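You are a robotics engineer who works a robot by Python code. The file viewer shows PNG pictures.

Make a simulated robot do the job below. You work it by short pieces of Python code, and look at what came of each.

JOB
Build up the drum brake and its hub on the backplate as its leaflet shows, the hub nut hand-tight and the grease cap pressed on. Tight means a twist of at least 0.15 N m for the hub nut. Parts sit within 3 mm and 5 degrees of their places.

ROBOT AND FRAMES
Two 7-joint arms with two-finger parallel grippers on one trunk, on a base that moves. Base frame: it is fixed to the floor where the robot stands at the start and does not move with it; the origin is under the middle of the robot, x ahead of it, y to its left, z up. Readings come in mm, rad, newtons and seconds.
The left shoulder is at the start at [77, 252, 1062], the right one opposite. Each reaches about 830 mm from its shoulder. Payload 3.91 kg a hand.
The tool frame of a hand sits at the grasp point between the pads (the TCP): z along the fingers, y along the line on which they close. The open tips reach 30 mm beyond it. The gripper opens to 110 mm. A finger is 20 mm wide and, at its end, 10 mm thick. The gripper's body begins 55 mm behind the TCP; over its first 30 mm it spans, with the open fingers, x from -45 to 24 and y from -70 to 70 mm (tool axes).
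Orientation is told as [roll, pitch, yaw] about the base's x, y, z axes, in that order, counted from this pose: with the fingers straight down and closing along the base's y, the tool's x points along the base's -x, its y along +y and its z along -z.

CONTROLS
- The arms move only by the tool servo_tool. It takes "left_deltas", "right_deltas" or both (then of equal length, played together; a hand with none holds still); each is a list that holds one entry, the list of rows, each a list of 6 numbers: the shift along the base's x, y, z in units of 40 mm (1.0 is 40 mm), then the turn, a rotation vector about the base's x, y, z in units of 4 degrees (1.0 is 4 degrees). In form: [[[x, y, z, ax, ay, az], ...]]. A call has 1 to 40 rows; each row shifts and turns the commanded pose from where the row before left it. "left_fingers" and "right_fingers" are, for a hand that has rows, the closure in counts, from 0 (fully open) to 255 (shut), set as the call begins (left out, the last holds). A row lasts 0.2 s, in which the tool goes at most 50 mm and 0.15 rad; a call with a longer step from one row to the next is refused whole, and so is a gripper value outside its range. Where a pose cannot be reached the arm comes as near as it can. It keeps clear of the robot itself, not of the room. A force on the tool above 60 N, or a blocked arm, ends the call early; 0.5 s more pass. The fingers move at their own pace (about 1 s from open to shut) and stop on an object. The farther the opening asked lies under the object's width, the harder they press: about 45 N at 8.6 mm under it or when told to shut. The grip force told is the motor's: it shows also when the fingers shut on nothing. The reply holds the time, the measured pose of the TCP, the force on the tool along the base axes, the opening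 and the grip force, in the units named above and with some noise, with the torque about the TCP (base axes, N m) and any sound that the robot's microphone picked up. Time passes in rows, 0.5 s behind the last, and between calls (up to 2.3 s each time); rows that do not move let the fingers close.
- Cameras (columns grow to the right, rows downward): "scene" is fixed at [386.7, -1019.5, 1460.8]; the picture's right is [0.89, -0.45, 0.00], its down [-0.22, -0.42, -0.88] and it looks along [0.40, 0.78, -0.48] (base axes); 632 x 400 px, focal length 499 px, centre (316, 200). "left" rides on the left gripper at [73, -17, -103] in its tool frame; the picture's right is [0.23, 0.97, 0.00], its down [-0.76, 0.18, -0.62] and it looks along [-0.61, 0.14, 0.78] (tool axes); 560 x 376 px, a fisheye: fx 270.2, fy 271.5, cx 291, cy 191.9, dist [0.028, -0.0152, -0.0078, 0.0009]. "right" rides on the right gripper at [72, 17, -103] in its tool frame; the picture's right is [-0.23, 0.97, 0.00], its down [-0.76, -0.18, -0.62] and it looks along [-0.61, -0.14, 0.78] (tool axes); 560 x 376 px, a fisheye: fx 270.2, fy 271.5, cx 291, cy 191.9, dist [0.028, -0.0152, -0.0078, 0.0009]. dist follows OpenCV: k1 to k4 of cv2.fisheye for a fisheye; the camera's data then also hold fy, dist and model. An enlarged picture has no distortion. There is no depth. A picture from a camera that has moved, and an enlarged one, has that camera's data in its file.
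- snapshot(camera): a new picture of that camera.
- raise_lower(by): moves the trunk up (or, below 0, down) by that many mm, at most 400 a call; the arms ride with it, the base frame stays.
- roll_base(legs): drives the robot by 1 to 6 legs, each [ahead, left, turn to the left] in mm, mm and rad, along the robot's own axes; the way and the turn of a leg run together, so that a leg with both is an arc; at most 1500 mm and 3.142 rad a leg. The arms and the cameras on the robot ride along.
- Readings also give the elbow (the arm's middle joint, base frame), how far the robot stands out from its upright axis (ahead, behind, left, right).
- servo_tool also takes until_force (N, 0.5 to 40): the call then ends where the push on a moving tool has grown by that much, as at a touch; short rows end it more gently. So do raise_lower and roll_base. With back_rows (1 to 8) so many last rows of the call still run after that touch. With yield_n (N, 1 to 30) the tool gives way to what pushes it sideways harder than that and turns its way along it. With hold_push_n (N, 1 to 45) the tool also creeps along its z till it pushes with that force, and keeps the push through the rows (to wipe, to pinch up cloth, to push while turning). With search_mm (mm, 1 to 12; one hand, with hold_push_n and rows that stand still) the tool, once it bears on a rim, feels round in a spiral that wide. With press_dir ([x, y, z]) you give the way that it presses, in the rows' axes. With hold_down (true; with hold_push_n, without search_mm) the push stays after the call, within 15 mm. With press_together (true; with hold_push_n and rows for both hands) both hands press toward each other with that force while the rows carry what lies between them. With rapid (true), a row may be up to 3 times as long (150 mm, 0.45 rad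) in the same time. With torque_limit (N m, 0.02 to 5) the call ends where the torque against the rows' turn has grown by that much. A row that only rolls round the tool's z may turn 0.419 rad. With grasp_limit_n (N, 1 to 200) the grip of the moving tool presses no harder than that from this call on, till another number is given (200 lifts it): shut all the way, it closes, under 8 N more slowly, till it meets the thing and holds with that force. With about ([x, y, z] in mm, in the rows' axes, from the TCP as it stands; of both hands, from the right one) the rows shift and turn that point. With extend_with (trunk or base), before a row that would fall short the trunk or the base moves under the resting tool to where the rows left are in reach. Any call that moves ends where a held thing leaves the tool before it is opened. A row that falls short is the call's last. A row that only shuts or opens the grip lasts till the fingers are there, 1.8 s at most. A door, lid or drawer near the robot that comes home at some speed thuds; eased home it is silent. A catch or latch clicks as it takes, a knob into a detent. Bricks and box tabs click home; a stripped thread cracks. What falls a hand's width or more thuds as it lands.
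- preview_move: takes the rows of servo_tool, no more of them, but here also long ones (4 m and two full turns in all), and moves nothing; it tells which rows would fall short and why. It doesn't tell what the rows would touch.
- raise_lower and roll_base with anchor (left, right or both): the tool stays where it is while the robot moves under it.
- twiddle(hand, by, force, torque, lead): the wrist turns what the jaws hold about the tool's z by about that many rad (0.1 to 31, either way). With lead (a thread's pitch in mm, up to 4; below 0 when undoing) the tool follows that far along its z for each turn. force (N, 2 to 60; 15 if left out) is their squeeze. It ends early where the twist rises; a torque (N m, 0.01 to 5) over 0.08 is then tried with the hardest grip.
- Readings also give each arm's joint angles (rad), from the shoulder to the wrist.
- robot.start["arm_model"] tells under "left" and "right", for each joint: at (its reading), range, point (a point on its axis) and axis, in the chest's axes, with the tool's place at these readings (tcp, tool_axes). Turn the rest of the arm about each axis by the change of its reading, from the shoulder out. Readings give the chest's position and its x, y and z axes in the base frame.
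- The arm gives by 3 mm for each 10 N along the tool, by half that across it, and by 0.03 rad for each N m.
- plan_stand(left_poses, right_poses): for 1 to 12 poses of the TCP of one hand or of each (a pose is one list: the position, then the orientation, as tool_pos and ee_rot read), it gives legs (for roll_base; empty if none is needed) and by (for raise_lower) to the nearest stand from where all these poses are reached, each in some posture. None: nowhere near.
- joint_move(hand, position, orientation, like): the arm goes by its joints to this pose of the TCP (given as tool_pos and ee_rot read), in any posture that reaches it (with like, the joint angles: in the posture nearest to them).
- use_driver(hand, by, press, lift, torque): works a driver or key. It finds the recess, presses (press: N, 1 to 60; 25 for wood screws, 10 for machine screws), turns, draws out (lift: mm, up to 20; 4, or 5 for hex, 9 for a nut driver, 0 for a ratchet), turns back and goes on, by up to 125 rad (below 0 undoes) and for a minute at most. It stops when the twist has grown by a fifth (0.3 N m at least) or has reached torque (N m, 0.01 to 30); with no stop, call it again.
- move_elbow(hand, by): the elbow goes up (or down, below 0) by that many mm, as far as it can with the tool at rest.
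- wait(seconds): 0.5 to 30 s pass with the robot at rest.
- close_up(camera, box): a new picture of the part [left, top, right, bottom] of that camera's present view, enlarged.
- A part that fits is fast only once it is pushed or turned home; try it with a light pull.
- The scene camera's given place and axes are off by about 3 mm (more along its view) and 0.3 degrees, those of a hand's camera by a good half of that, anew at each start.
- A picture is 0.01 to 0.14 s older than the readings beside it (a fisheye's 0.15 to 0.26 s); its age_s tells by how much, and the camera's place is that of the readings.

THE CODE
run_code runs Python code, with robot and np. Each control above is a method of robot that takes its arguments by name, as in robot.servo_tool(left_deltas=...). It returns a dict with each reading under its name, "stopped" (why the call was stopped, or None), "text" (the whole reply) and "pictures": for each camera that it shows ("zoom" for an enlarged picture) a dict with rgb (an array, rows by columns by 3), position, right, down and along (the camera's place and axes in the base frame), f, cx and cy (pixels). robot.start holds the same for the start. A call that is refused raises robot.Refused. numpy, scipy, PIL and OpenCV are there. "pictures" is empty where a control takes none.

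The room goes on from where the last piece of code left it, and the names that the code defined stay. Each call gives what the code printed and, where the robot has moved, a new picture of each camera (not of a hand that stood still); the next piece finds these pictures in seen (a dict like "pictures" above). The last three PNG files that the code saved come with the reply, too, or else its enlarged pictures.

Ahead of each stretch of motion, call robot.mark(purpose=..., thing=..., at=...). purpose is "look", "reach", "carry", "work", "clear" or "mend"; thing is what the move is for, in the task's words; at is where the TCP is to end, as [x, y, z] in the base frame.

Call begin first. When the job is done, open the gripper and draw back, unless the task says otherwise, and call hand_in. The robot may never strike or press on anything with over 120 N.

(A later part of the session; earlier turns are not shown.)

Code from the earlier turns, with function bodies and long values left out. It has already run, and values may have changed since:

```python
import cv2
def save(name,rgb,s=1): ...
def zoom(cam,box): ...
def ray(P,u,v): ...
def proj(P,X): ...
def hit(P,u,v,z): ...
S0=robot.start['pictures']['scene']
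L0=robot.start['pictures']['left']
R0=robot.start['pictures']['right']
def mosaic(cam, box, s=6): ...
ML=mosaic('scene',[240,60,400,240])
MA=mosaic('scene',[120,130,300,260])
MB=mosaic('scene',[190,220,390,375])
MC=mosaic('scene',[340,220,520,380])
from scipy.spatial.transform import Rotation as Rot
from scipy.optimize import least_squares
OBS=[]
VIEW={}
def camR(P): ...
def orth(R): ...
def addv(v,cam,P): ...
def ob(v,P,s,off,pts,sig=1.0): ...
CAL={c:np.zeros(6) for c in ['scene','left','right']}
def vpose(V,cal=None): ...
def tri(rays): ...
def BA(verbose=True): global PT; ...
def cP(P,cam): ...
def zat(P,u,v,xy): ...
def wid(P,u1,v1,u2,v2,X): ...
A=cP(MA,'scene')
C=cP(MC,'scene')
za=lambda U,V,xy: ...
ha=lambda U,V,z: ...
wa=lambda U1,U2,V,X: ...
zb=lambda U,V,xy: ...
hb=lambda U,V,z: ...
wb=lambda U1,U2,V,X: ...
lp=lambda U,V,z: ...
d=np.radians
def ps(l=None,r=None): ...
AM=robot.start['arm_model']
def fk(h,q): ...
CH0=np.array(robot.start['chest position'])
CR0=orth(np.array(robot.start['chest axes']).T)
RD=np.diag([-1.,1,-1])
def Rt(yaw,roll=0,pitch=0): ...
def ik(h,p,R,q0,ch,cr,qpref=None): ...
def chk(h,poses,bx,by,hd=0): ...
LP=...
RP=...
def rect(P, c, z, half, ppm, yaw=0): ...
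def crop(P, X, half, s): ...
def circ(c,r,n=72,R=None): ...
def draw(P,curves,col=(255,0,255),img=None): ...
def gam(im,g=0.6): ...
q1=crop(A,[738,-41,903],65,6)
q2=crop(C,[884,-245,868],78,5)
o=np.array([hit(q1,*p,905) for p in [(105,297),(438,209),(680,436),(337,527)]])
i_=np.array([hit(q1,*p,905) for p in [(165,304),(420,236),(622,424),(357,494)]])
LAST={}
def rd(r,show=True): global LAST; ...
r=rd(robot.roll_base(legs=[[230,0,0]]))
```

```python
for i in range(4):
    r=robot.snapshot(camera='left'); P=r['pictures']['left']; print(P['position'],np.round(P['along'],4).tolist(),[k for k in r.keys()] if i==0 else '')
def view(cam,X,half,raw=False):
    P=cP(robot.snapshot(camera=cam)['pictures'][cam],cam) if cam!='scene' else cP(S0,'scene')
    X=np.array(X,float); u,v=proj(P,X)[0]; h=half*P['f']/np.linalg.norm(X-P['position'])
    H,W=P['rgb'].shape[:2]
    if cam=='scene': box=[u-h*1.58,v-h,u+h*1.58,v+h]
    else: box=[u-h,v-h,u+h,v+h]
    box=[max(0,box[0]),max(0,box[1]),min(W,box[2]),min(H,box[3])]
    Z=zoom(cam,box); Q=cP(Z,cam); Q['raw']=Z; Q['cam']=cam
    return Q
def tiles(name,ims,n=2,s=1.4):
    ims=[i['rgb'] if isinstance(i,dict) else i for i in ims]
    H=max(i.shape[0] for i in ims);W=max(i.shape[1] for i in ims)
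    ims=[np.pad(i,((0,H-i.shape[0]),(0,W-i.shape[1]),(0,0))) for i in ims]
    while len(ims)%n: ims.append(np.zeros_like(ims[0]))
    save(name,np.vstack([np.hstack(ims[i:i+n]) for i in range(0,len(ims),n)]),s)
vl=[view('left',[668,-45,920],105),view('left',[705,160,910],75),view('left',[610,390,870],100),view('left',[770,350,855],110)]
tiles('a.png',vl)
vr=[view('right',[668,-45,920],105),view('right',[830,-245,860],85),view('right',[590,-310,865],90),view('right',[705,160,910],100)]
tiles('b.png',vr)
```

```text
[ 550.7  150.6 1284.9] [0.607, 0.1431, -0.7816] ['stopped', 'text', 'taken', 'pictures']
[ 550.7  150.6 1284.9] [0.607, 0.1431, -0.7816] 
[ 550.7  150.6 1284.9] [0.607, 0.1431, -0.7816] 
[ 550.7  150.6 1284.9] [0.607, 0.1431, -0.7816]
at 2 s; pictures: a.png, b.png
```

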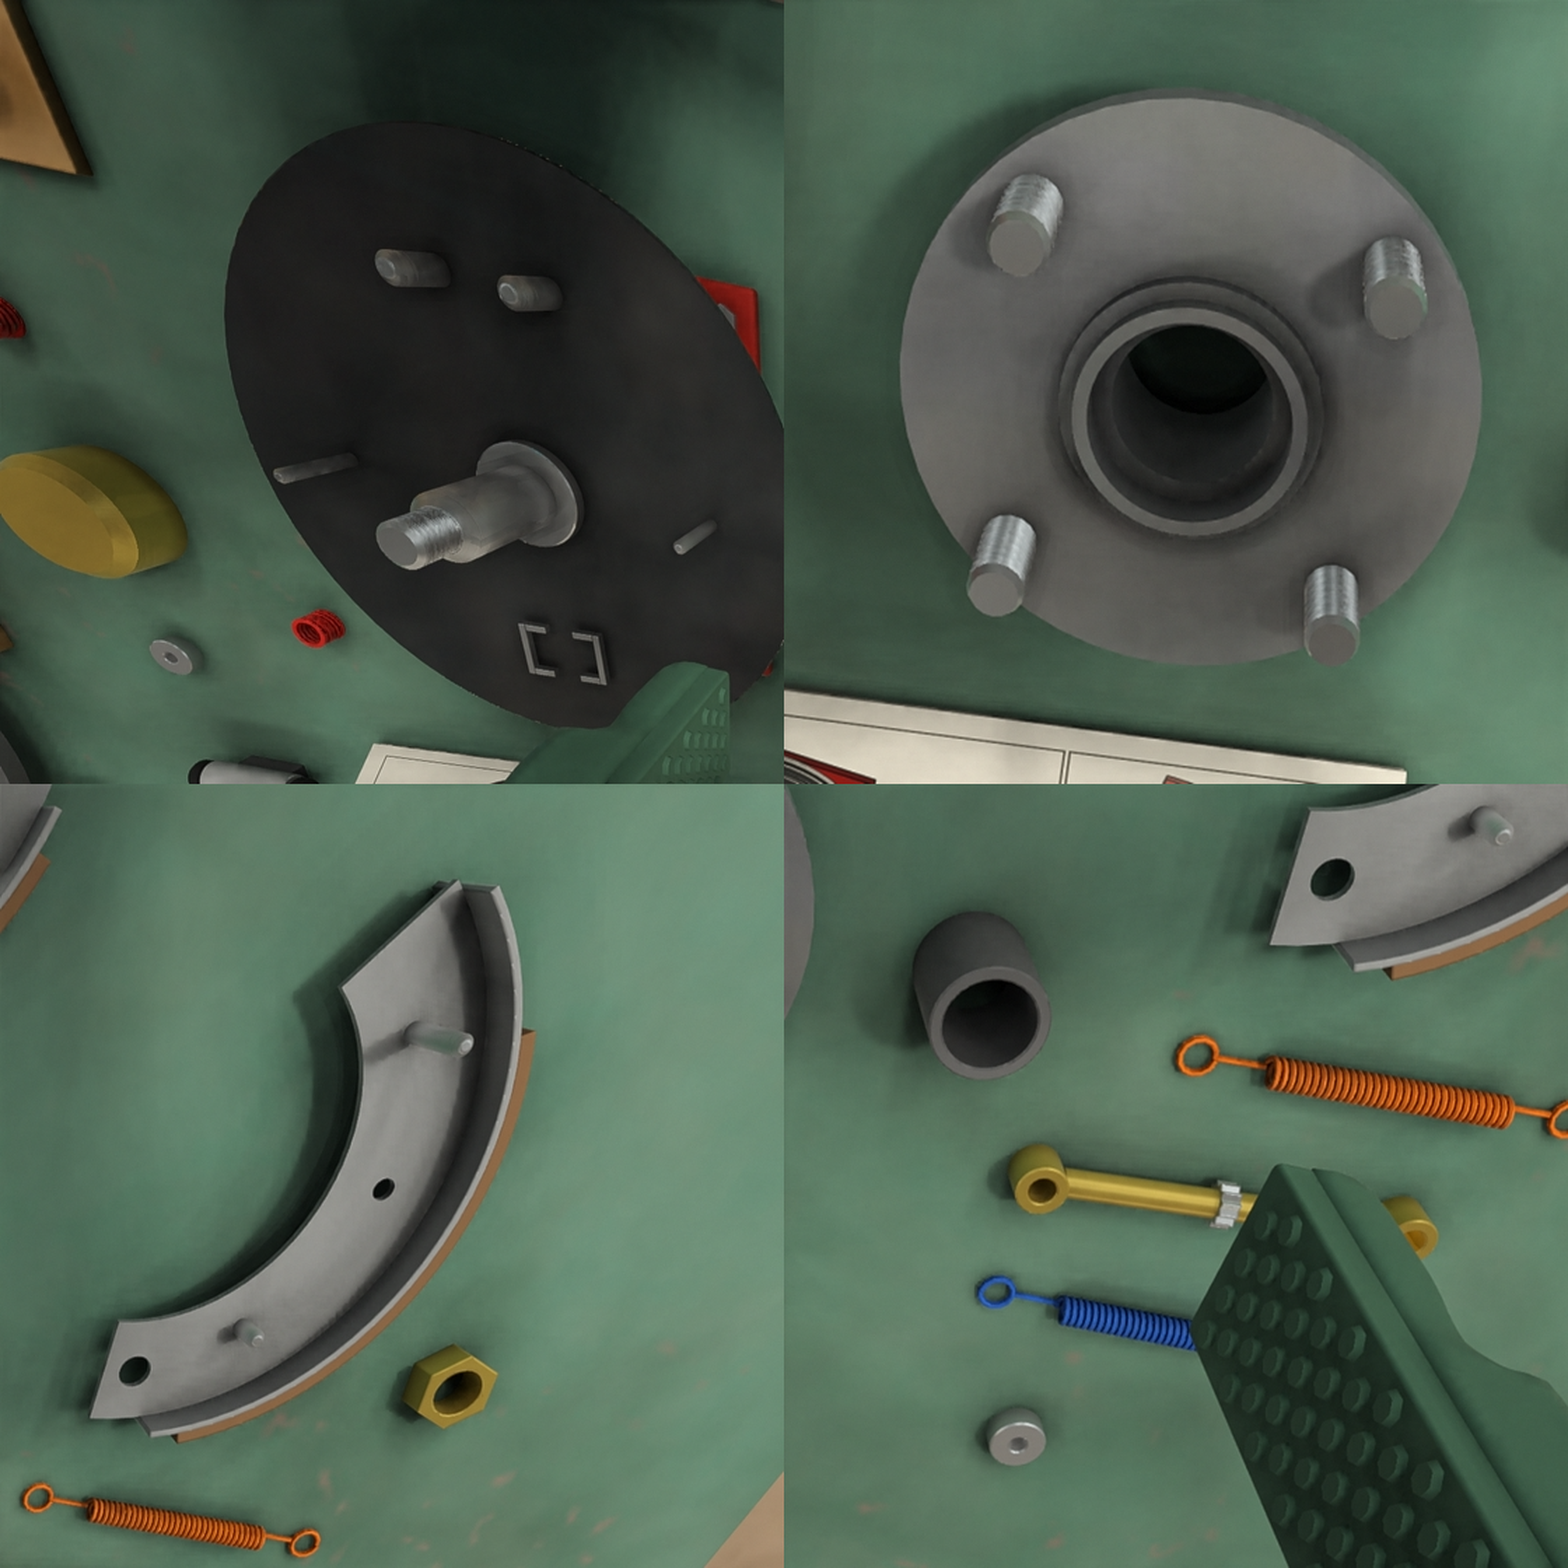

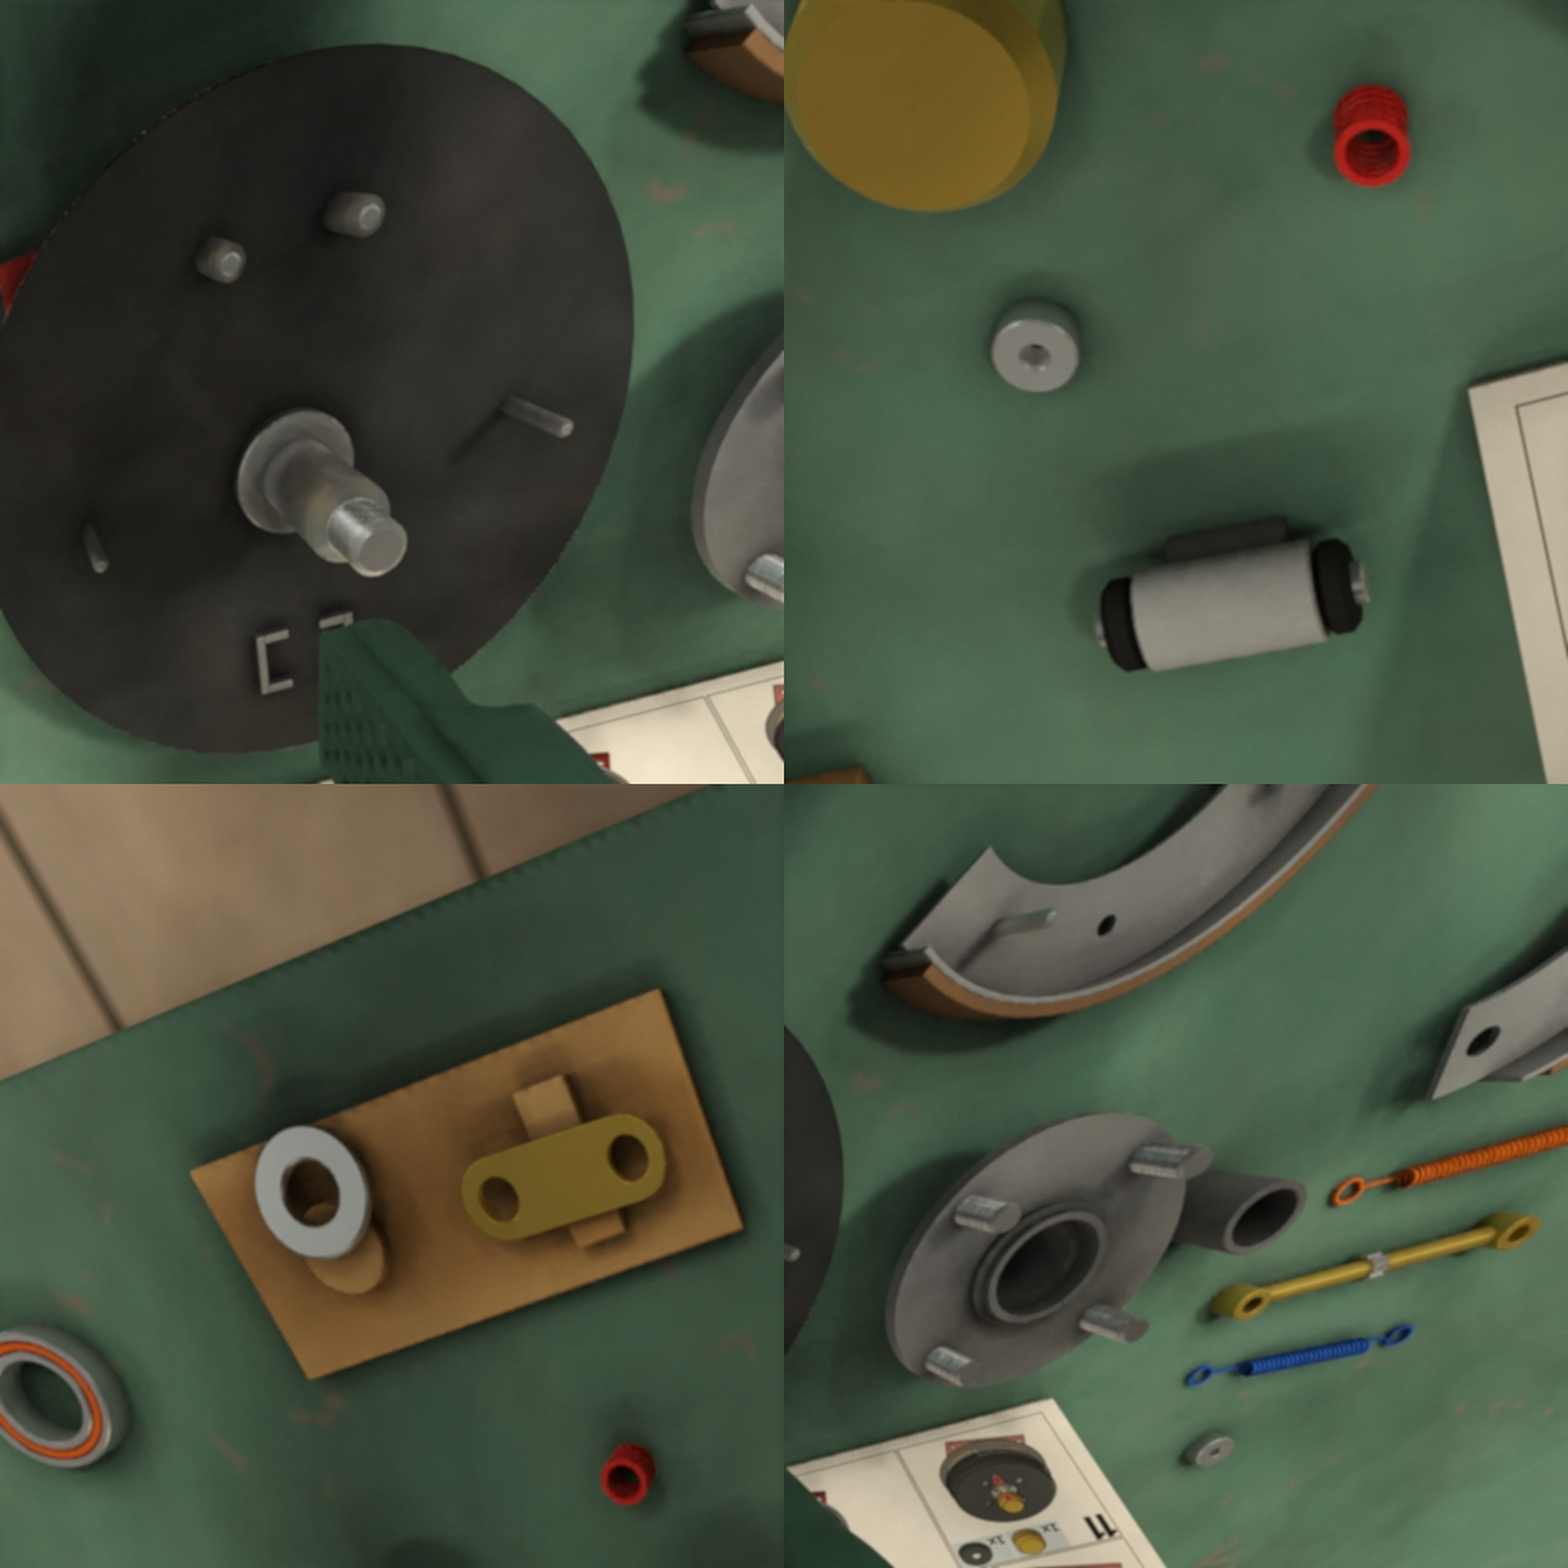

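```python
addv('L1','left',vl[0]['raw']); addv('R1','right',vr[0]['raw'])
ob('L1',vl[0],1.4,(0,0),dict(ancR=(386,266),ancL=(508,292),holdR=(280,476),holdL=(679,548),spin=(397,544),pk1=(609,685),pk2=(599,635),pk3=(518,624),pk4=(529,673),cupR=(171,657),spr2=(311,631)))
ob('L1',vl[1],1.4,(784,0),dict(st2=(1020,246),st1=(1394,309),st3=(995,591),st4=(1331,642),hub=(1189,422)))
ob('L1',vl[2],1.4,(0,784),dict(Banc=(134,1371),Bhold=(384,1189),Blong=(466,1046),Bshort=(257,1338),Bit=(342,989),Bia=(119,1322),Boa=(91,1418),nut=(458,1392),or1=(38,1497),or2=(305,1543)))
ob('L1',vl[3],1.4,(784,784),dict(spacer=(990,1022),Banc=(1332,879),or1=(1198,1057),eye1=(1042,1190),bl1=(997,1292),cupL=(1017,1444),Bshort=(1502,836)))
ob('R1',vr[0],1.4,(0,0),dict(ancR=(232,264),ancL=(371,215),holdR=(100,567),holdL=(565,428),spin=(380,547),pk3=(255,637),pk4=(262,695)))
ob('R1',vr[1],1.4,(784,0),dict(cupR=(1035,355),spr2=(1372,153)))
ob('R1',vr[2],1.4,(0,784),dict(washer=(311,1191),lk1=(499,1199),lk2=(629,1157),bd1=(191,1172),bd2=(660,989),bd3=(743,1227),bd4=(313,1379),spr1=(625,1480)))
ob('R1',vr[3],1.4,(784,784),dict(Ahold=(1107,925),Ait=(990,848),Along=(1052,916),Banc=(1484,1040),spacer=(1264,1214),or1=(1349,1191),eye1=(1252,1302),eye2=(1520,1230),bl1=(1200,1375),bl2=(1398,1334),cupL=(1216,1449),hub=(1050,1267)))
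ob('S',MA,1.4,(0,0),dict(spin=(915,331),st3=(988,267),st4=(901,189),hub=(845,299)))
ob('S',MB,1.3,(0,0),dict(cupR=(1125,286),spr2=(871,145)))
ob('S',q1,1,(0,0),dict(pk2=(105,297),pk1=(438,209),pk4=(680,436),pk3=(337,527)),sig=6)
def BA(verbose=True,show=None):
    global PT,VD
    names=sorted({o[1] for o in OBS if len({q[0] for q in OBS if q[1]==o[1]})>1})
    obs=[o for o in OBS if o[1] in names]
    X0=[tri([(vpose(VIEW[o[0]])[0],vpose(VIEW[o[0]])[1]@o[2]) for o in obs if o[1]==n]) for n in names]
    cams=['scene','left','right']; vs=[v for v in VIEW if VIEW[v]['cam']!='scene']; nv=len(vs)
    def unpack(x):
        return {c:np.r_[x[6*i:6*i+3],x[6*i+3:6*i+6]*1e-3] for i,c in enumerate(cams)}, x[18:18+6*nv].reshape(-1,6), x[18+6*nv:].reshape(-1,3)
    idx={n:i for i,n in enumerate(names)}; allv=list(VIEW)
    oi=np.array([idx[o[1]] for o in obs]); ov=np.array([allv.index(o[0]) for o in obs]); od=np.array([o[2][:2] for o in obs]); os_=np.array([o[3] for o in obs])
    def f(x):
        cal,vd,X=unpack(x); Ps=[];Rs=[]
        for v in allv:
            p,R=vpose(VIEW[v],cal)
            if v in vs: e=vd[vs.index(v)]; p=p+e[:3]; R=Rot.from_rotvec(e[3:]*1e-3).as_matrix()@R
            Ps.append(p);Rs.append(R)
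        Ps=np.array(Ps);Rs=np.array(Rs)
        c=np.einsum('nji,nj->ni',Rs[ov],X[oi]-Ps[ov]); r=((c[:,:2]/c[:,2:]-od)/os_[:,None]).ravel()
        return np.r_[r,x[:6]/np.array([3,3,5,5,5,5]),x[6:12]/np.array([1.7,1.7,2.5,3,3,3]),x[12:18]/np.array([1.7,1.7,2.5,3,3,3]),(vd/np.array([.8,.8,.8,1,1,1])).ravel()]
    s=least_squares(f,np.r_[np.zeros(18+6*nv),np.ravel(X0)],loss='soft_l1')
    cal,vd,X=unpack(s.x); CAL.update(cal); PT=dict(zip(names,X)); VD=dict(zip(vs,vd))
    r=f(s.x)[:2*len(obs)].reshape(-1,2)
    if verbose:
        print('rms',np.sqrt((r**2).mean())); print({c:np.r_[cal[c][:3],cal[c][3:]*1e3] for c in cal}); print(VD)
        for o,e in zip(obs,r):
            if np.hypot(*e)>2.5: print('  big',o[0],o[1],e)
        print('; '.join(f'{n} {PT[n][0]:.1f},{PT[n][1]:.1f},{PT[n][2]:.1f}' for n in (show or names)))
BA()
print(R0['position'],vr[0]['raw']['position'])
```

```text
rms 0.5892759024930531
{'scene': array([-3.22,  0.74, -1.48, -0.72,  2.82, -9.37]), 'left': array([-0.12,  0.65,  0.78, -0.24,  3.07, -1.45]), 'right': array([-0.12,  0.07,  0.08,  1.28, -1.16,  0.56])}
{'L0': array([-0.12, -0.29,  0.39,  0.24, -0.12, -0.21]), 'R0': array([ 0.16, -0.2 , -0.12, -0.13,  0.06, -0.19]), 'L1': array([ 0.29,  0.3 , -0.36, -0.13,  0.12,  0.53]), 'R1': array([-0.15,  0.17,  0.12,  0.11,  0.08,  0.06])}
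  big L0 bd2 [-3.67  0.65]
  big R1 hub [-2.69  0.26]
  big S hub [-3.17 -0.16]
Aanc 517.9,234.8,869.5; Ahold 583.0,172.4,868.8; Aia 507.9,217.8,868.5; Ait 547.4,118.0,868.2; Along 573.5,128.5,897.7; Aoa 506.6,252.3,869.1; Ashort 551.4,217.8,882.9; Banc 662.5,352.6,868.9; Bhold 587.9,403.4,868.8; Bia 648.0,339.1,868.3; Bit 542.5,357.8,868.1; Blong 546.7,385.9,897.1; Boa 682.4,345.4,868.9; Bshort 639.0,381.3,883.1; ancL 594.1,-30.7,931.6; ancR 596.8,-70.5,931.5; bd1 553.8,-378.4,858.9; bd2 544.3,-228.9,858.7; bd3 603.2,-225.7,859.4; bd4 613.1,-374.3,859.4; bl1 814.1,320.0,853.3; bl2 812.2,418.6,854.0; bolt1 600.0,-122.9,864.2; brF 599.0,-459.8,865.2; brN 701.4,-373.6,864.7; cupL 866.3,346.0,860.4; cupR 811.2,-272.9,860.7; dc 885.3,-482.8,933.9; dh1 847.9,-449.6,934.0; dh2 852.4,-520.1,934.2; dh3 923.0,-515.6,934.1; dh4 918.5,-444.9,934.1; eye1 768.9,315.3,865.6; eye2 759.8,432.3,864.8; holdL 662.6,28.0,942.5; holdR 672.2,-120.1,942.9; hub 704.7,160.3,912.3; lk1 579.4,-289.2,872.0; lk2 578.2,-249.1,871.8; nut 643.0,474.9,864.4; or1 723.1,347.4,853.4; or2 715.7,462.8,853.9; pk1 748.2,-21.9,906.0; pk2 723.8,-24.2,906.1; pk3 726.2,-60.8,906.3; pk4 750.6,-59.2,906.6; spacer 712.7,274.2,888.8; spin 666.9,-46.4,995.4; spr1 663.5,-285.9,867.5; spr2 775.6,-190.0,867.4; st1 667.2,193.1,928.9; st2 672.2,123.1,928.9; st3 742.7,127.8,928.7; st4 737.8,198.0,928.9; washer 566.0,-342.8,868.1
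[ 325.2 -151.2 1290.6] [ 551.9 -150.3 1289.5]
at 2 s; pictures: none, as the robot has not moved
```

```python
def eul2R(e): return Rot.from_euler('xyz',e).as_matrix()@RD
print(L0['position'], 'tool frame cam',eul2R(robot.start['left_ee_rot']).T@(L0['position']-np.array(robot.start['left_tool_pos'])))
TC={}
for h,P,t in (('left',L0,[73,-17,-103]),('right',R0,[72,17,-103])):
    Rtool=eul2R(robot.start[h+'_ee_rot']); TC[h]=(np.array(t,float),Rtool.T@orth(camR(P)))
def toolP(Z,h):
    # picture with camera pose in the tool frame (calibrated)
    Q=dict(Z); Q['position']=TC[h][0]; Q['right'],Q['down'],Q['along']=TC[h][1].T; return cP(Q,h)
zf=[toolP(zoom('left',b),'left') for b in ([55,95,215,255],[350,140,510,320])]
def box3(x0,x1,y0,y1,z0,z1,n=25):
    cs=[];t=np.linspace(0,1,n)[:,None]
    V=[np.array([x,y,z],float) for x in (x0,x1) for y in (y0,y1) for z in (z0,z1)]
    for i in range(8):
        for j in range(i+1,8):
            if (V[i]!=V[j]).sum()==1: cs.append(V[i]+(V[j]-V[i])*t)
    return np.vstack(cs)
cv=[box3(-10,10,55,65,-55,30),box3(-10,10,-65,-55,-55,30),box3(-45,24,-70,70,-85,-55)]
tiles('a.png',[gam(draw(z,cv)) for z in zf])
Lc=cP(ML,'scene')
b0=hit(Lc,50,645,851);b1=hit(Lc,524,1042,852);e=(b0-b1);e[2]=0;e/=np.linalg.norm(e)
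dd=ray(Lc,888,315);p=Lc['position'];print('leaflet right edge',b1,p+dd*((b1-p)@e)/(dd@e)); dd=ray(Lc,314,63);print('left edge',b0,p+dd*((b0-p)@e)/(dd@e))
V=cP(vr[1]['raw'],'right')
cs=np.array([hit(V,(u-784)/1.4,v/1.4,867.4) for u,v in [(1130,577),(1310,543),(1328,638),(1148,669)]]);print(cs,cs.mean(0))
print([hit(V,(u-784)/1.4,v/1.4,851) for u,v in [(1166,538),(1284,517)]])
q2c=crop(cP(MC,'scene'),[884,-245,868],78,5);print(hit(q2c,358,724,851),hit(q2c,157,538,851))
```

```text
[ 325.4  149.  1283.5] tool frame cam [  74.92  -15.63 -102.71]
leaflet right edge [ 847.04 -175.41  852.  ] [ 997.22 -162.23 1113.28]
left edge [810.26 243.67 851.  ] [ 960.45  256.85 1113.61]
[[ 870.78 -267.84  867.4 ]
 [ 870.38 -224.97  867.4 ]
 [ 899.01 -227.22  867.4 ]
 [ 898.85 -271.29  867.4 ]] [ 884.76 -247.83  867.4 ]
[array([ 873.66, -260.85,  851.  ]), array([ 873.83, -232.1 ,  851.  ])]
[ 873.49 -259.26  851.  ] [ 872.71 -231.82  851.  ]
at 2 s; pictures: a.png
```

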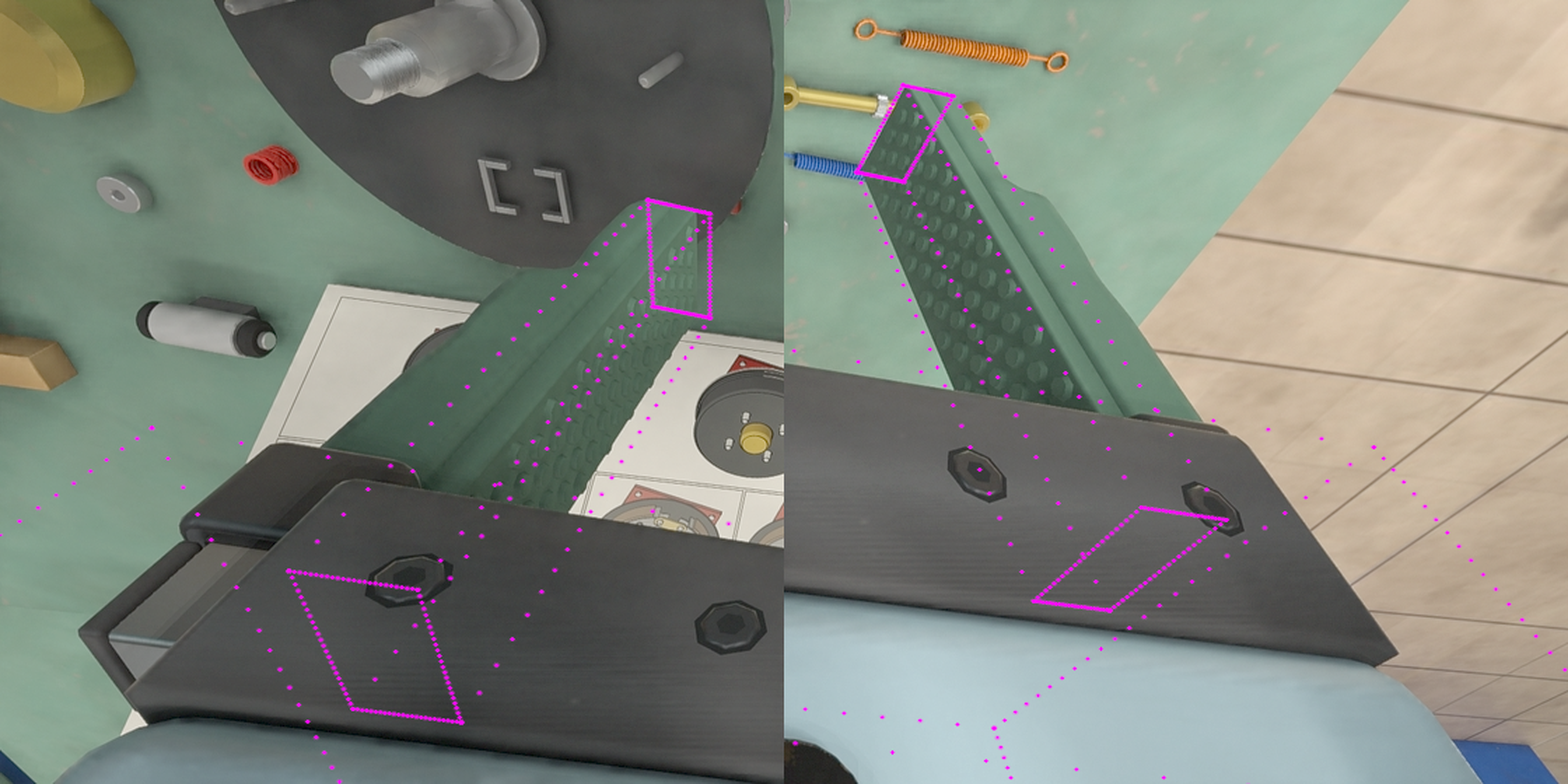

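```python
EST={}
def meas(h,r=None):
    r=r or LAST; return np.array(r[h+'_tool_pos'],float),eul2R(r[h+'_ee_rot'])
for h in ('left','right'): EST[h]=meas(h)
def rv(R): return Rot.from_matrix(R).as_rotvec()
def ex(w): return Rot.from_rotvec(w).as_matrix()
def cnt(gap): return int(np.clip(round(255*(1-gap/110)),0,255))
def plan(h,wps,v=200,w=36,sm=0.6,start=None):
    # wps: (p,R[,v]); returns list of poses per row
    p0,R0=start or EST[h]; segs=[];t=0;p,R=p0,R0
    for wp in wps:
        q=np.array(wp[0],float) if wp[0] is not None else p; Q=R if wp[1] is None else wp[1]; vv=wp[2] if len(wp)>2 else v
        dw=rv(Q@R.T); T=max(np.linalg.norm(q-p)/vv,np.degrees(np.linalg.norm(dw))/w,0.02)
        segs.append((t,T,q-p,dw)); t+=T; p,R=q,Q
    n=int(np.ceil((t+sm)/0.2-1e-6)); k=(t+sm)/(n*0.2); out=[]
    tau=np.linspace(0,sm,31); ker=np.sin(np.pi*(np.arange(31)+.5)/31); ker/=ker.sum()
    for i in range(1,n+1):
        tt=i*0.2*k; p=p0.copy();R=R0
        for t0,T,dp,dw in segs:
            s=float(np.clip((tt-tau-t0)/T,0,1)@ker); p=p+s*dp; R=ex(s*dw)@R
        out.append((p,R))
    return out
def rows_of(h,poses,start=None):
    p,R=start or EST[h]; rows=[]
    for q,Q in poses:
        rows.append([float(x) for x in np.r_[(q-p)/40,np.degrees(rv(Q@R.T))/4]]); p,R=q,Q
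    return rows
def upd(r,targets,gain=0.25):
    for h in ('left','right'):
        pm,Rm=meas(h,r)
        if h in targets:
            p,R=targets[h]
            if r.get('stopped') or np.linalg.norm(pm-p)>4 or np.linalg.norm(rv(Rm@R.T))>0.03:
                print('  !',h,'off target by',pm-p,np.degrees(rv(Rm@R.T))); EST[h]=(pm,Rm); continue
        else:
            p,R=EST[h]
            if np.linalg.norm(pm-p)>5: EST[h]=(pm,Rm); continue
        EST[h]=(p+gain*(pm-p),ex(gain*rv(Rm@R.T))@R)
def go(left=None,right=None,lf=None,rf=None,v=200,w=36,sm=0.6,pre=False,delay=None,tail=0,quiet=False,**kw):
    P={h:plan(h,x,v,w,sm) for h,x in (('left',left),('right',right)) if x is not None}
    for h,n in (delay or {}).items(): P[h]=[EST[h]]*n+P[h]
    n=max(len(x) for x in P.values())+tail
    a={}
    for h in P:
        P[h]=P[h]+[P[h][-1]]*(n-len(P[h])); a[h+'_deltas']=[rows_of(h,P[h])]
    if pre:
        print(n,'rows',robot.preview_move(**a)['text']); return
    if lf is not None: a['left_fingers']=cnt(lf)
    if rf is not None: a['right_fingers']=cnt(rf)
    r=robot.servo_tool(**a,**kw); rd(r,False); upd(r,{h:P[h][-1] for h in P}); say(r,P.keys(),quiet)
    return r
KNOWN={'clock','stopped','text','pictures','trunk travel left (down, up)','robot x, y, heading','stands out','chest position','chest axes'}
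def say(r,hs=('left','right'),quiet=False):
    if not quiet:
      for h in hs: print(h[0],'pos',np.array(r[h+'_tool_pos']),'est',EST[h][0].round(1),'rpy',np.degrees(r[h+'_ee_rot']).round(1),'F',r[h+'_contact_force'],'T',r[h+'_wrist_torque'],'gap',r[h+'_finger_gap'],r[h+'_gripper_force'])
    ex_=[l for l in r['text'].split('\n') if not l.startswith(('left_','right_','clock','trunk travel','robot x','stands','chest'))]
    if r.get('stopped') or ex_: print('  t',r['clock'],'stopped:',r.get('stopped'),ex_)
def grip(h,gap,rows=1,**kw):
    r=robot.servo_tool(**{h+'_deltas':[[[0]*6]*rows],h+'_fingers':cnt(gap)},**kw); rd(r,False); upd(r,{h:EST[h]}); say(r,[h]); return r
def Rx(a): return ex([d(a),0,0])
def Ry(a): return ex([0,d(a),0])
def Rz(a): return ex([0,0,d(a)])
Rc=Rz(0.5)@Rx(28)@Rt(-90)
wp=[([883,-257,945],Rc)]
go(right=wp,pre=True)
robot.mark(purpose='reach',thing='wheel cylinder',at=[883,-257,889])
r=go(right=wp,rf=46); print(r['right_joint angles'],r['right_elbow'],r['chest position'])
v1=view('right',[883,-246,868],45); v2=view('scene',[883,-246,900],90)
tiles('a.png',[v1,v2],s=1.3)
```

```text
16 rows every row is in reach
r pos [ 882.9 -255.   945.2] est [ 883.  -256.5  945. ] rpy [ -0.1  27.8 -89.6] F [-0.2, -0.5, 0.6] T [-0.01, 0.01, -0.03] gap 45.7 0.0
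  t 5.8 stopped: None ["right joints allow a turn about the tool's z of: [4.538, -1.745]"]
[2.236, 0.642, -1.593, 1.004, -1.068, 1.477, -1.218] [585.7, -426.4, 1087.8] [285.4, 0.4, 1070.7]
at 6 s; pictures: scene, right, a.png
```

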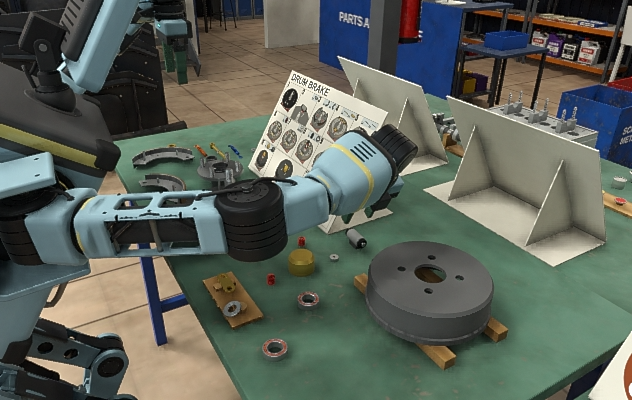

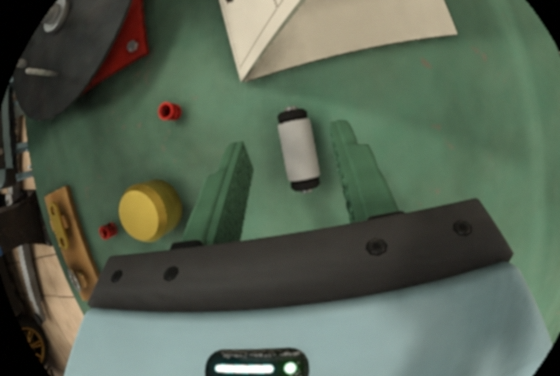

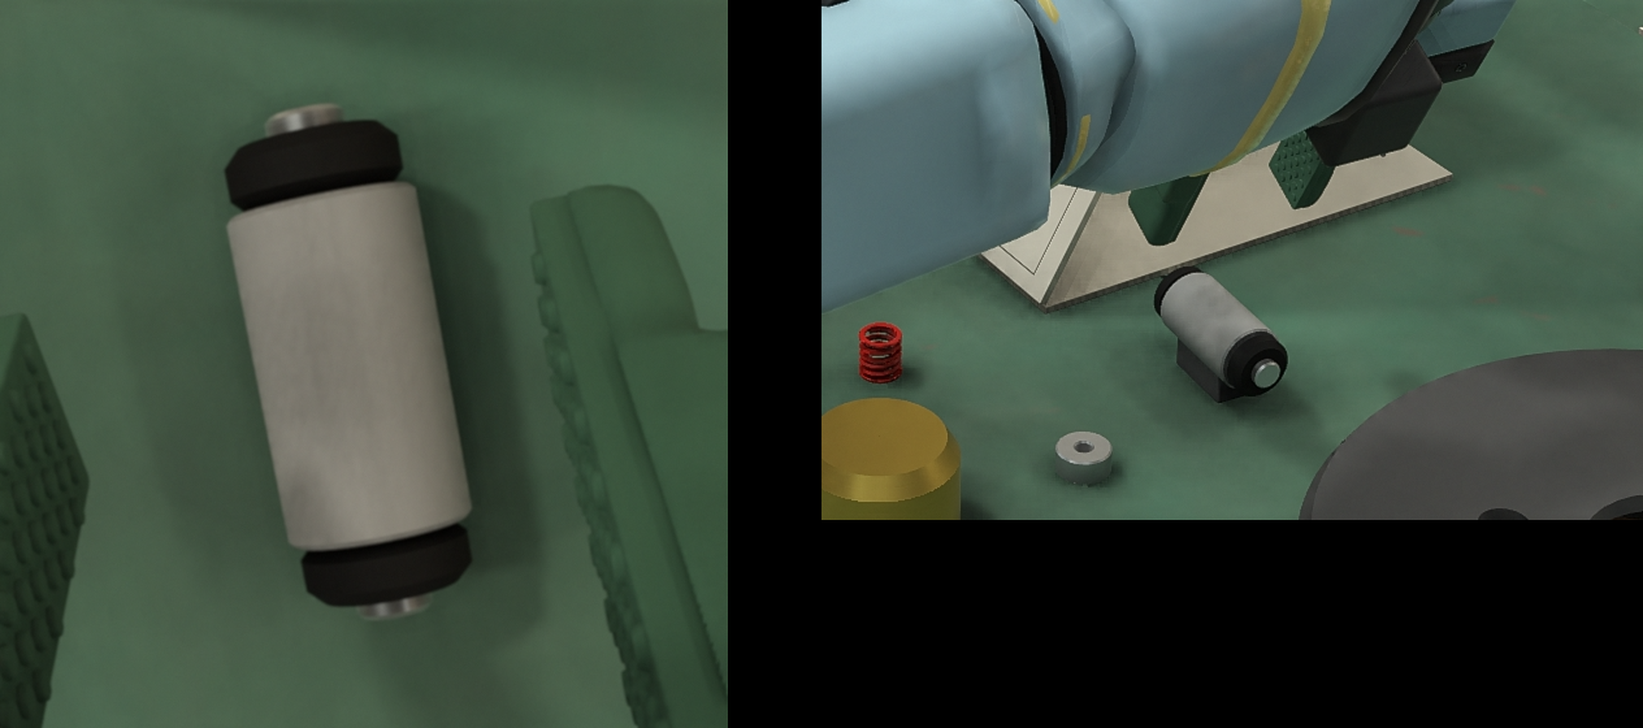

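```python
HE={'left':[],'right':[]}
def he_add(h,P,r=None):
    p,R=meas(h,r); HE[h].append((R.T@(np.array(P['position'])-p),R.T@orth(camR(P))))
he_add('left',L0,robot.start);he_add('right',R0,robot.start)
he_add('right',v1['raw'])
def he_upd():
    for h in HE: TC[h]=(TC[h][0],orth(sum(x[1] for x in HE[h])))
he_upd()
print([x[0] for x in HE['right']],[np.degrees(rv(x[1]@TC['right'][1].T)) for x in HE['right']])
def eP(Z,h,pose=None):
    # picture placed by the filtered hand pose
    Z=Z.get('raw',Z); p,R=pose or EST[h]; Q=dict(Z); Q['position']=p+R@TC[h][0]; Q['right'],Q['down'],Q['along']=(R@TC[h][1]).T
    Q=cP(Q,h); Q['raw']=Z; return Q
e1=eP(v1,'right'); print(e1['position'],v1['position'])
cs=np.array([hit(e1,u/1.3,v/1.3,868) for u,v in [(227,222),(415,184),(472,514),(291,547)]]);print(cs,cs.mean(0))
print(hit(e1,304/1.3,110/1.3,868),hit(e1,394/1.3,610/1.3,868))
print('piston',zat(v2,(1266-822)/1.3,374/1.3,[883,-275]))
```

```text
[array([  73.3 ,   17.2 , -103.38]), array([  72.5 ,   16.72, -103.35])] [array([ 0.05, -0.03,  0.01]), array([-0.05,  0.03, -0.01])]
[ 899.76 -241.08 1069.73] [ 899.56 -238.96 1070.35]
[[ 870.48 -224.83  868.  ]
 [ 894.87 -225.02  868.  ]
 [ 894.69 -267.49  868.  ]
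 [ 870.42 -267.57  868.  ]] [ 882.61 -246.23  868.  ]
[ 882.83 -213.37  868.  ] [ 882.34 -278.3   868.  ]
piston [ 881.22 -273.81  870.09]
at 6 s; pictures: none, as the robot has not moved
```

```python
Rc=Rz(-0.1)@Rx(28)@Rt(-90)
go(right=[([882.7,-256,890.5],Rc)],v=110,sm=0.4)
grip('right',0,grasp_limit_n=30)
g1=view('right',[883,-246,871],45); GP=EST['right']
g1=eP(g1,'right')
tiles('a.png',[g1],n=1,s=1.3)
```

```text
r pos [ 883.2 -254.8  889. ] est [ 882.8 -255.7  890.1] rpy [  0.1  28.2 -89.8] F [0.8, 0.5, -0.3] T [0.0, -0.02, -0.01] gap 45.7 0.0
  t 7.1 stopped: None ["right joints allow a turn about the tool's z of: [4.538, -1.745]"]
r pos [ 883.1 -254.8  889.2] est [ 882.9 -255.5  889.9] rpy [  0.2  28.2 -89.8] F [-0.4, 0.2, 0.8] T [0.0, 0.02, 0.0] gap 23.1 25.8
  t 8.5 stopped: None ["right joints allow a turn about the tool's z of: [4.538, -1.745]"]
at 9 s; pictures: scene, right, a.png
```

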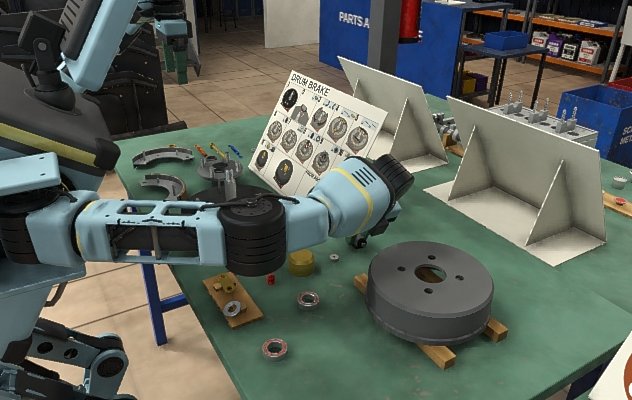

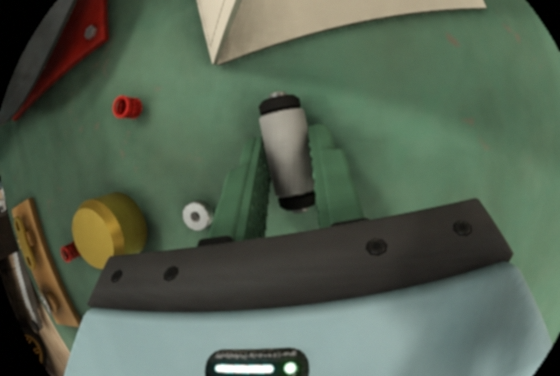

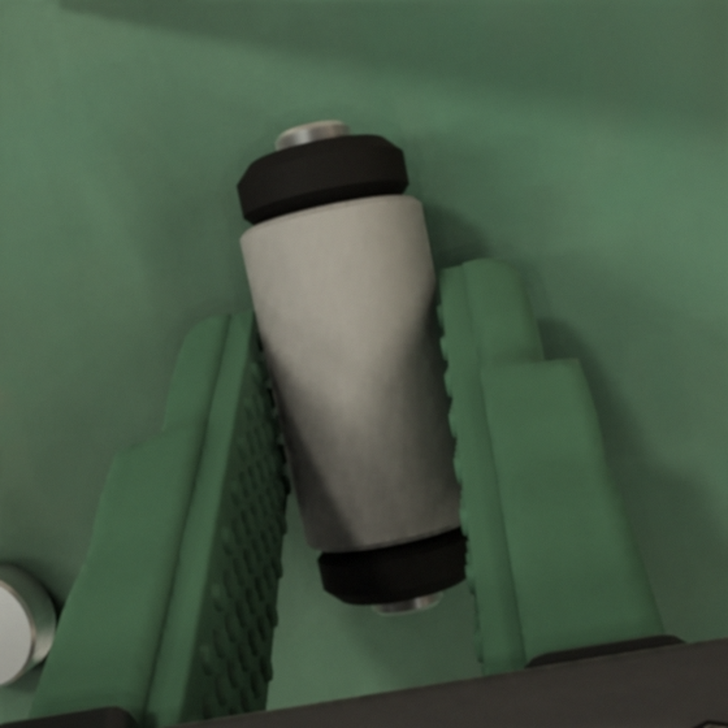

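```python
print([hit(g1,u/1.3,v/1.3,871) for u,v in [(240,238),(421,203),(308,546),(312,128),(407,604)]])
PSI=3.72
PK=np.mean([PT['pk%d'%i] for i in (1,2,3,4)],0); print(PK)
def held(h,X,R=None):
    p,Q=EST[h]; return Q.T@(np.array(X,float)-p), Q.T@(np.eye(3) if R is None else R)
def tcp_for(H,X,R):
    Q=R@H[1].T; return np.array(X,float)-Q@H[0], Q
Hc=held('right',[882.8,-246.2,851],Rz(-0.1))
p,R=tcp_for(Hc,[PK[0],PK[1],918],Rz(PSI)); print(p)
robot.mark(purpose='carry',thing='wheel cylinder',at=[p[0],p[1],p[2]-16])
go(right=[([870,-250,975],None),([p[0]+10,p[1]-15,985],R),(p,R,120)])
a=eP(view('right',[737,-41,920],55),'right'); b=view('left',[737,-41,920],45)
tiles('a.png',[a,b],s=1.4)
```

```text
[array([ 869.93, -222.9 ,  871.  ]), array([ 894.4 , -223.61,  871.  ]), array([ 870.09, -265.57,  871.  ]), array([ 882.34, -211.41,  871.  ]), array([ 882.15, -276.2 ,  871.  ])]
[737.21 -41.5  906.25]
[737.92 -50.75 956.89]
r pos [740.  -50.1 956.2] est [738.4 -50.6 956.7] rpy [  0.2  28.  -86.5] F [-0.3, 0.0, -2.4] T [-0.05, 0.0, -0.03] gap 23.2 26.0
  t 11.6 stopped: None ["right joints allow a turn about the tool's z of: [4.189, -2.443]"]
at 12 s; pictures: scene, right, a.png
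```

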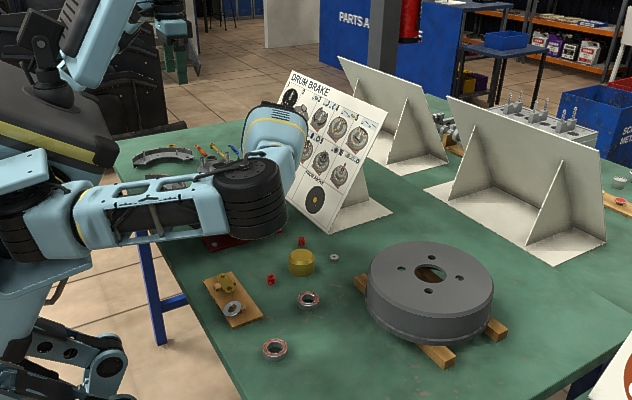

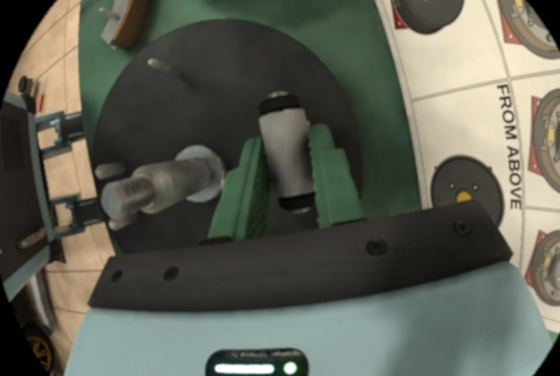

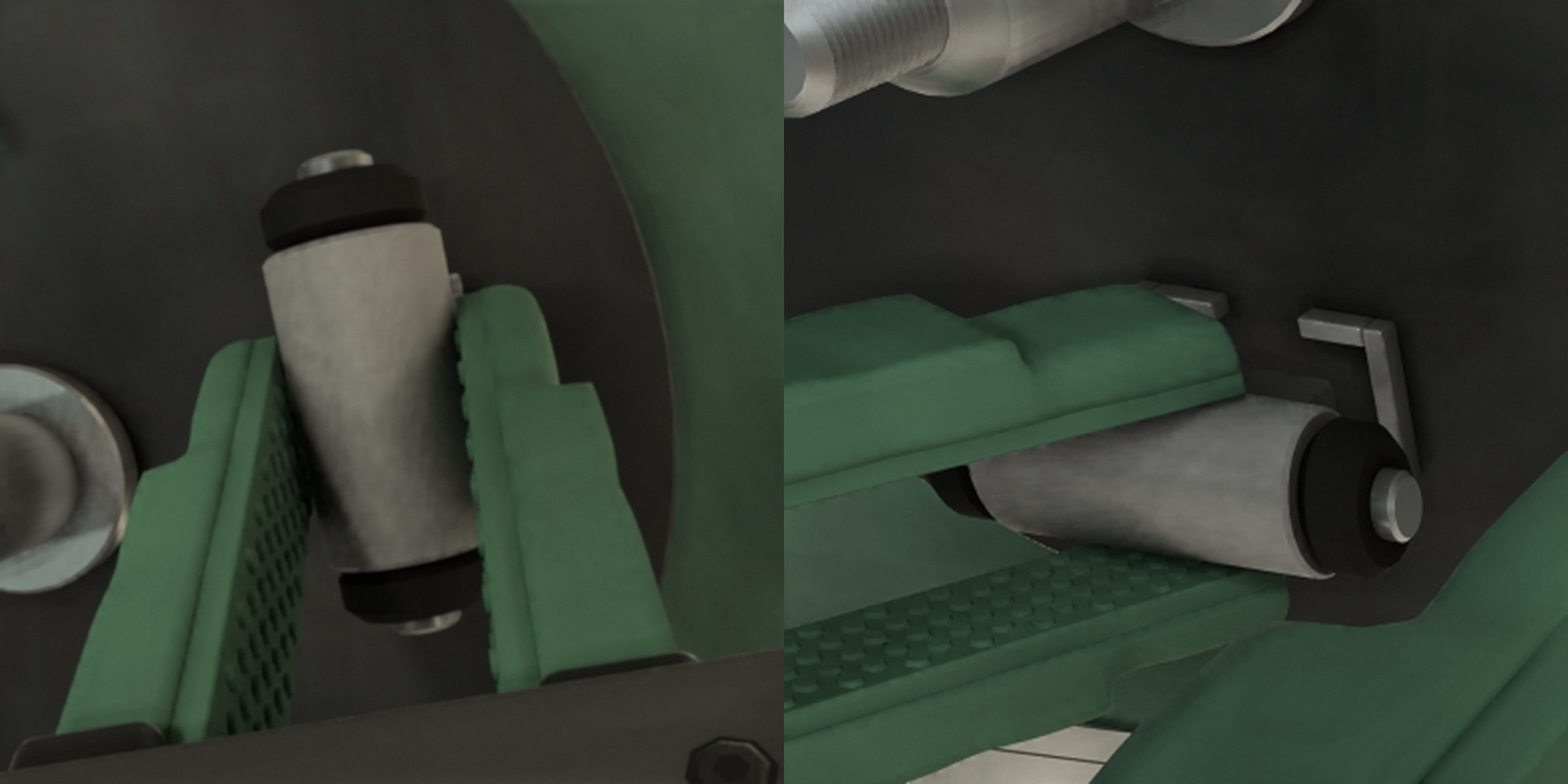

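```python
a2=eP(view('right',[667,-46,975],45),'right'); a3=eP(view('right',[662,28,935],40),'right')
Ls=[circ(PT['spin'],6.3,36),circ(PT['holdL'],1.6,16),circ(PT['ancL'],2.7,20),circ([666.9,-46.2,908],20),circ([662.6,28,902],2.5,16),np.array([PT['pk%d'%i] for i in (1,2,3,4)])]
def foot(X,yaw): return np.array(X)+box3(-9,9,-14,14,0,6,12)@Rz(yaw).T
p,Q=EST['right']; Xf=p+Q@Hc[0]; print(Xf)
Ls2=[foot(Xf,PSI),circ(Xf+Rz(PSI)@[0,32,20],4.7,24,Rz(PSI)@Rx(90))]
b2=crop(b,[737,-28,920],110,2.545)
tiles('a.png',[draw(a2,Ls),draw(a3,Ls),draw(b2,Ls+Ls2,img=gam(b2['rgb']))],n=3,s=1.0)
```

```text
[737.77 -41.35 917.82]
at 12 s; pictures: a.png
```

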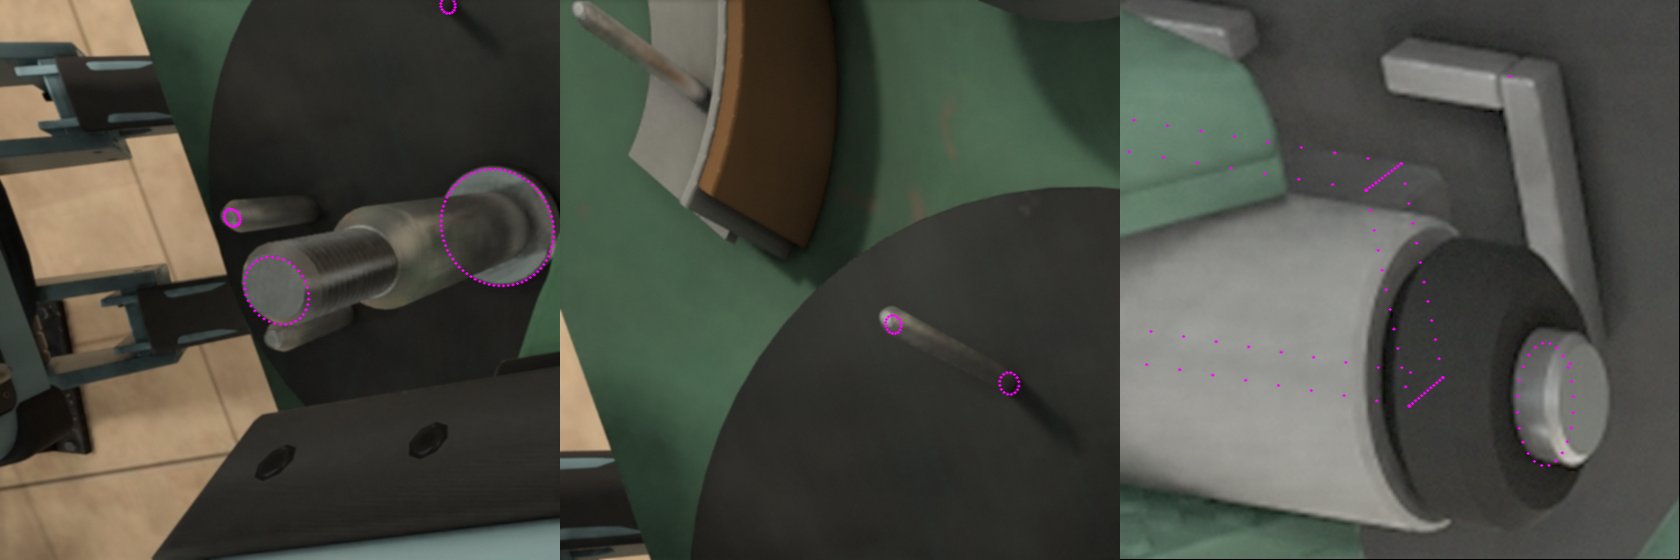

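```python
c=crop(a,[748,-22,906],40,7)
print(hit(a,458/1.4,273/1.4,906.2),PT['pk1'])
print([hit(a,u/1.4,v/1.4,938) for u,v in [(262,263),(441,230),(332,568)]])
print(hit(a3,887-560,316,942.5),PT['holdL'],hit(a2,276,290,995.4),PT['spin'])
tiles('a.png',[draw(c,Ls,img=gam(c['rgb']))],n=1,s=1.0)
```

```text
[748.59 -21.43 906.2 ] [748.24 -21.87 905.99]
[array([723.36, -18.65, 938.  ]), array([748.04, -17.98, 938.  ]), array([726.7 , -61.78, 938.  ])]
[661.75  29.63 942.5 ] [662.63  27.95 942.49] [666.85 -46.14 995.4 ] [666.91 -46.36 995.43]
at 12 s; pictures: a.png
```

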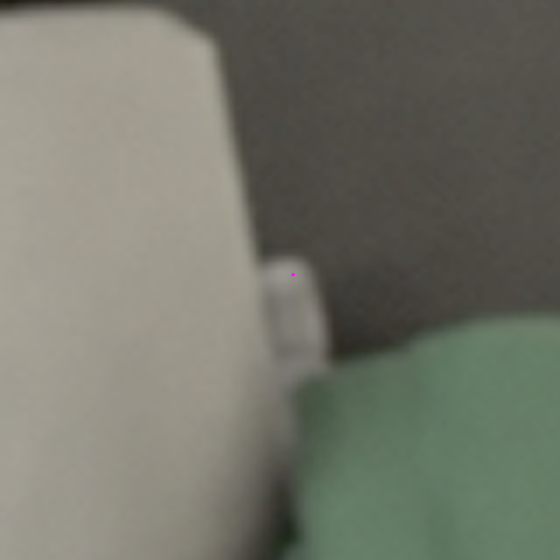

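```python
p,Q=EST['right']
r=go(right=[(p+[0.2,-1.3,-7],None),(p+[0.2,-1.3,-19],None)],v=25,sm=0.3,until_force=7)
b=view('left',[737,-41,910],35); tiles('a.png',[gam(b['rgb'])],n=1,s=1.3)
```

```text
r pos [740.1 -53.9 940.1] est [739.  -52.4 938.3] rpy [  0.3  28.1 -86.4] F [1.4, 0.6, 1.6] T [0.01, -0.02, 0.02] gap 23.2 26.0
  t 13.1 stopped: None ["right joints allow a turn about the tool's z of: [4.189, -2.443]"]
at 13 s; pictures: scene, right, a.png
```

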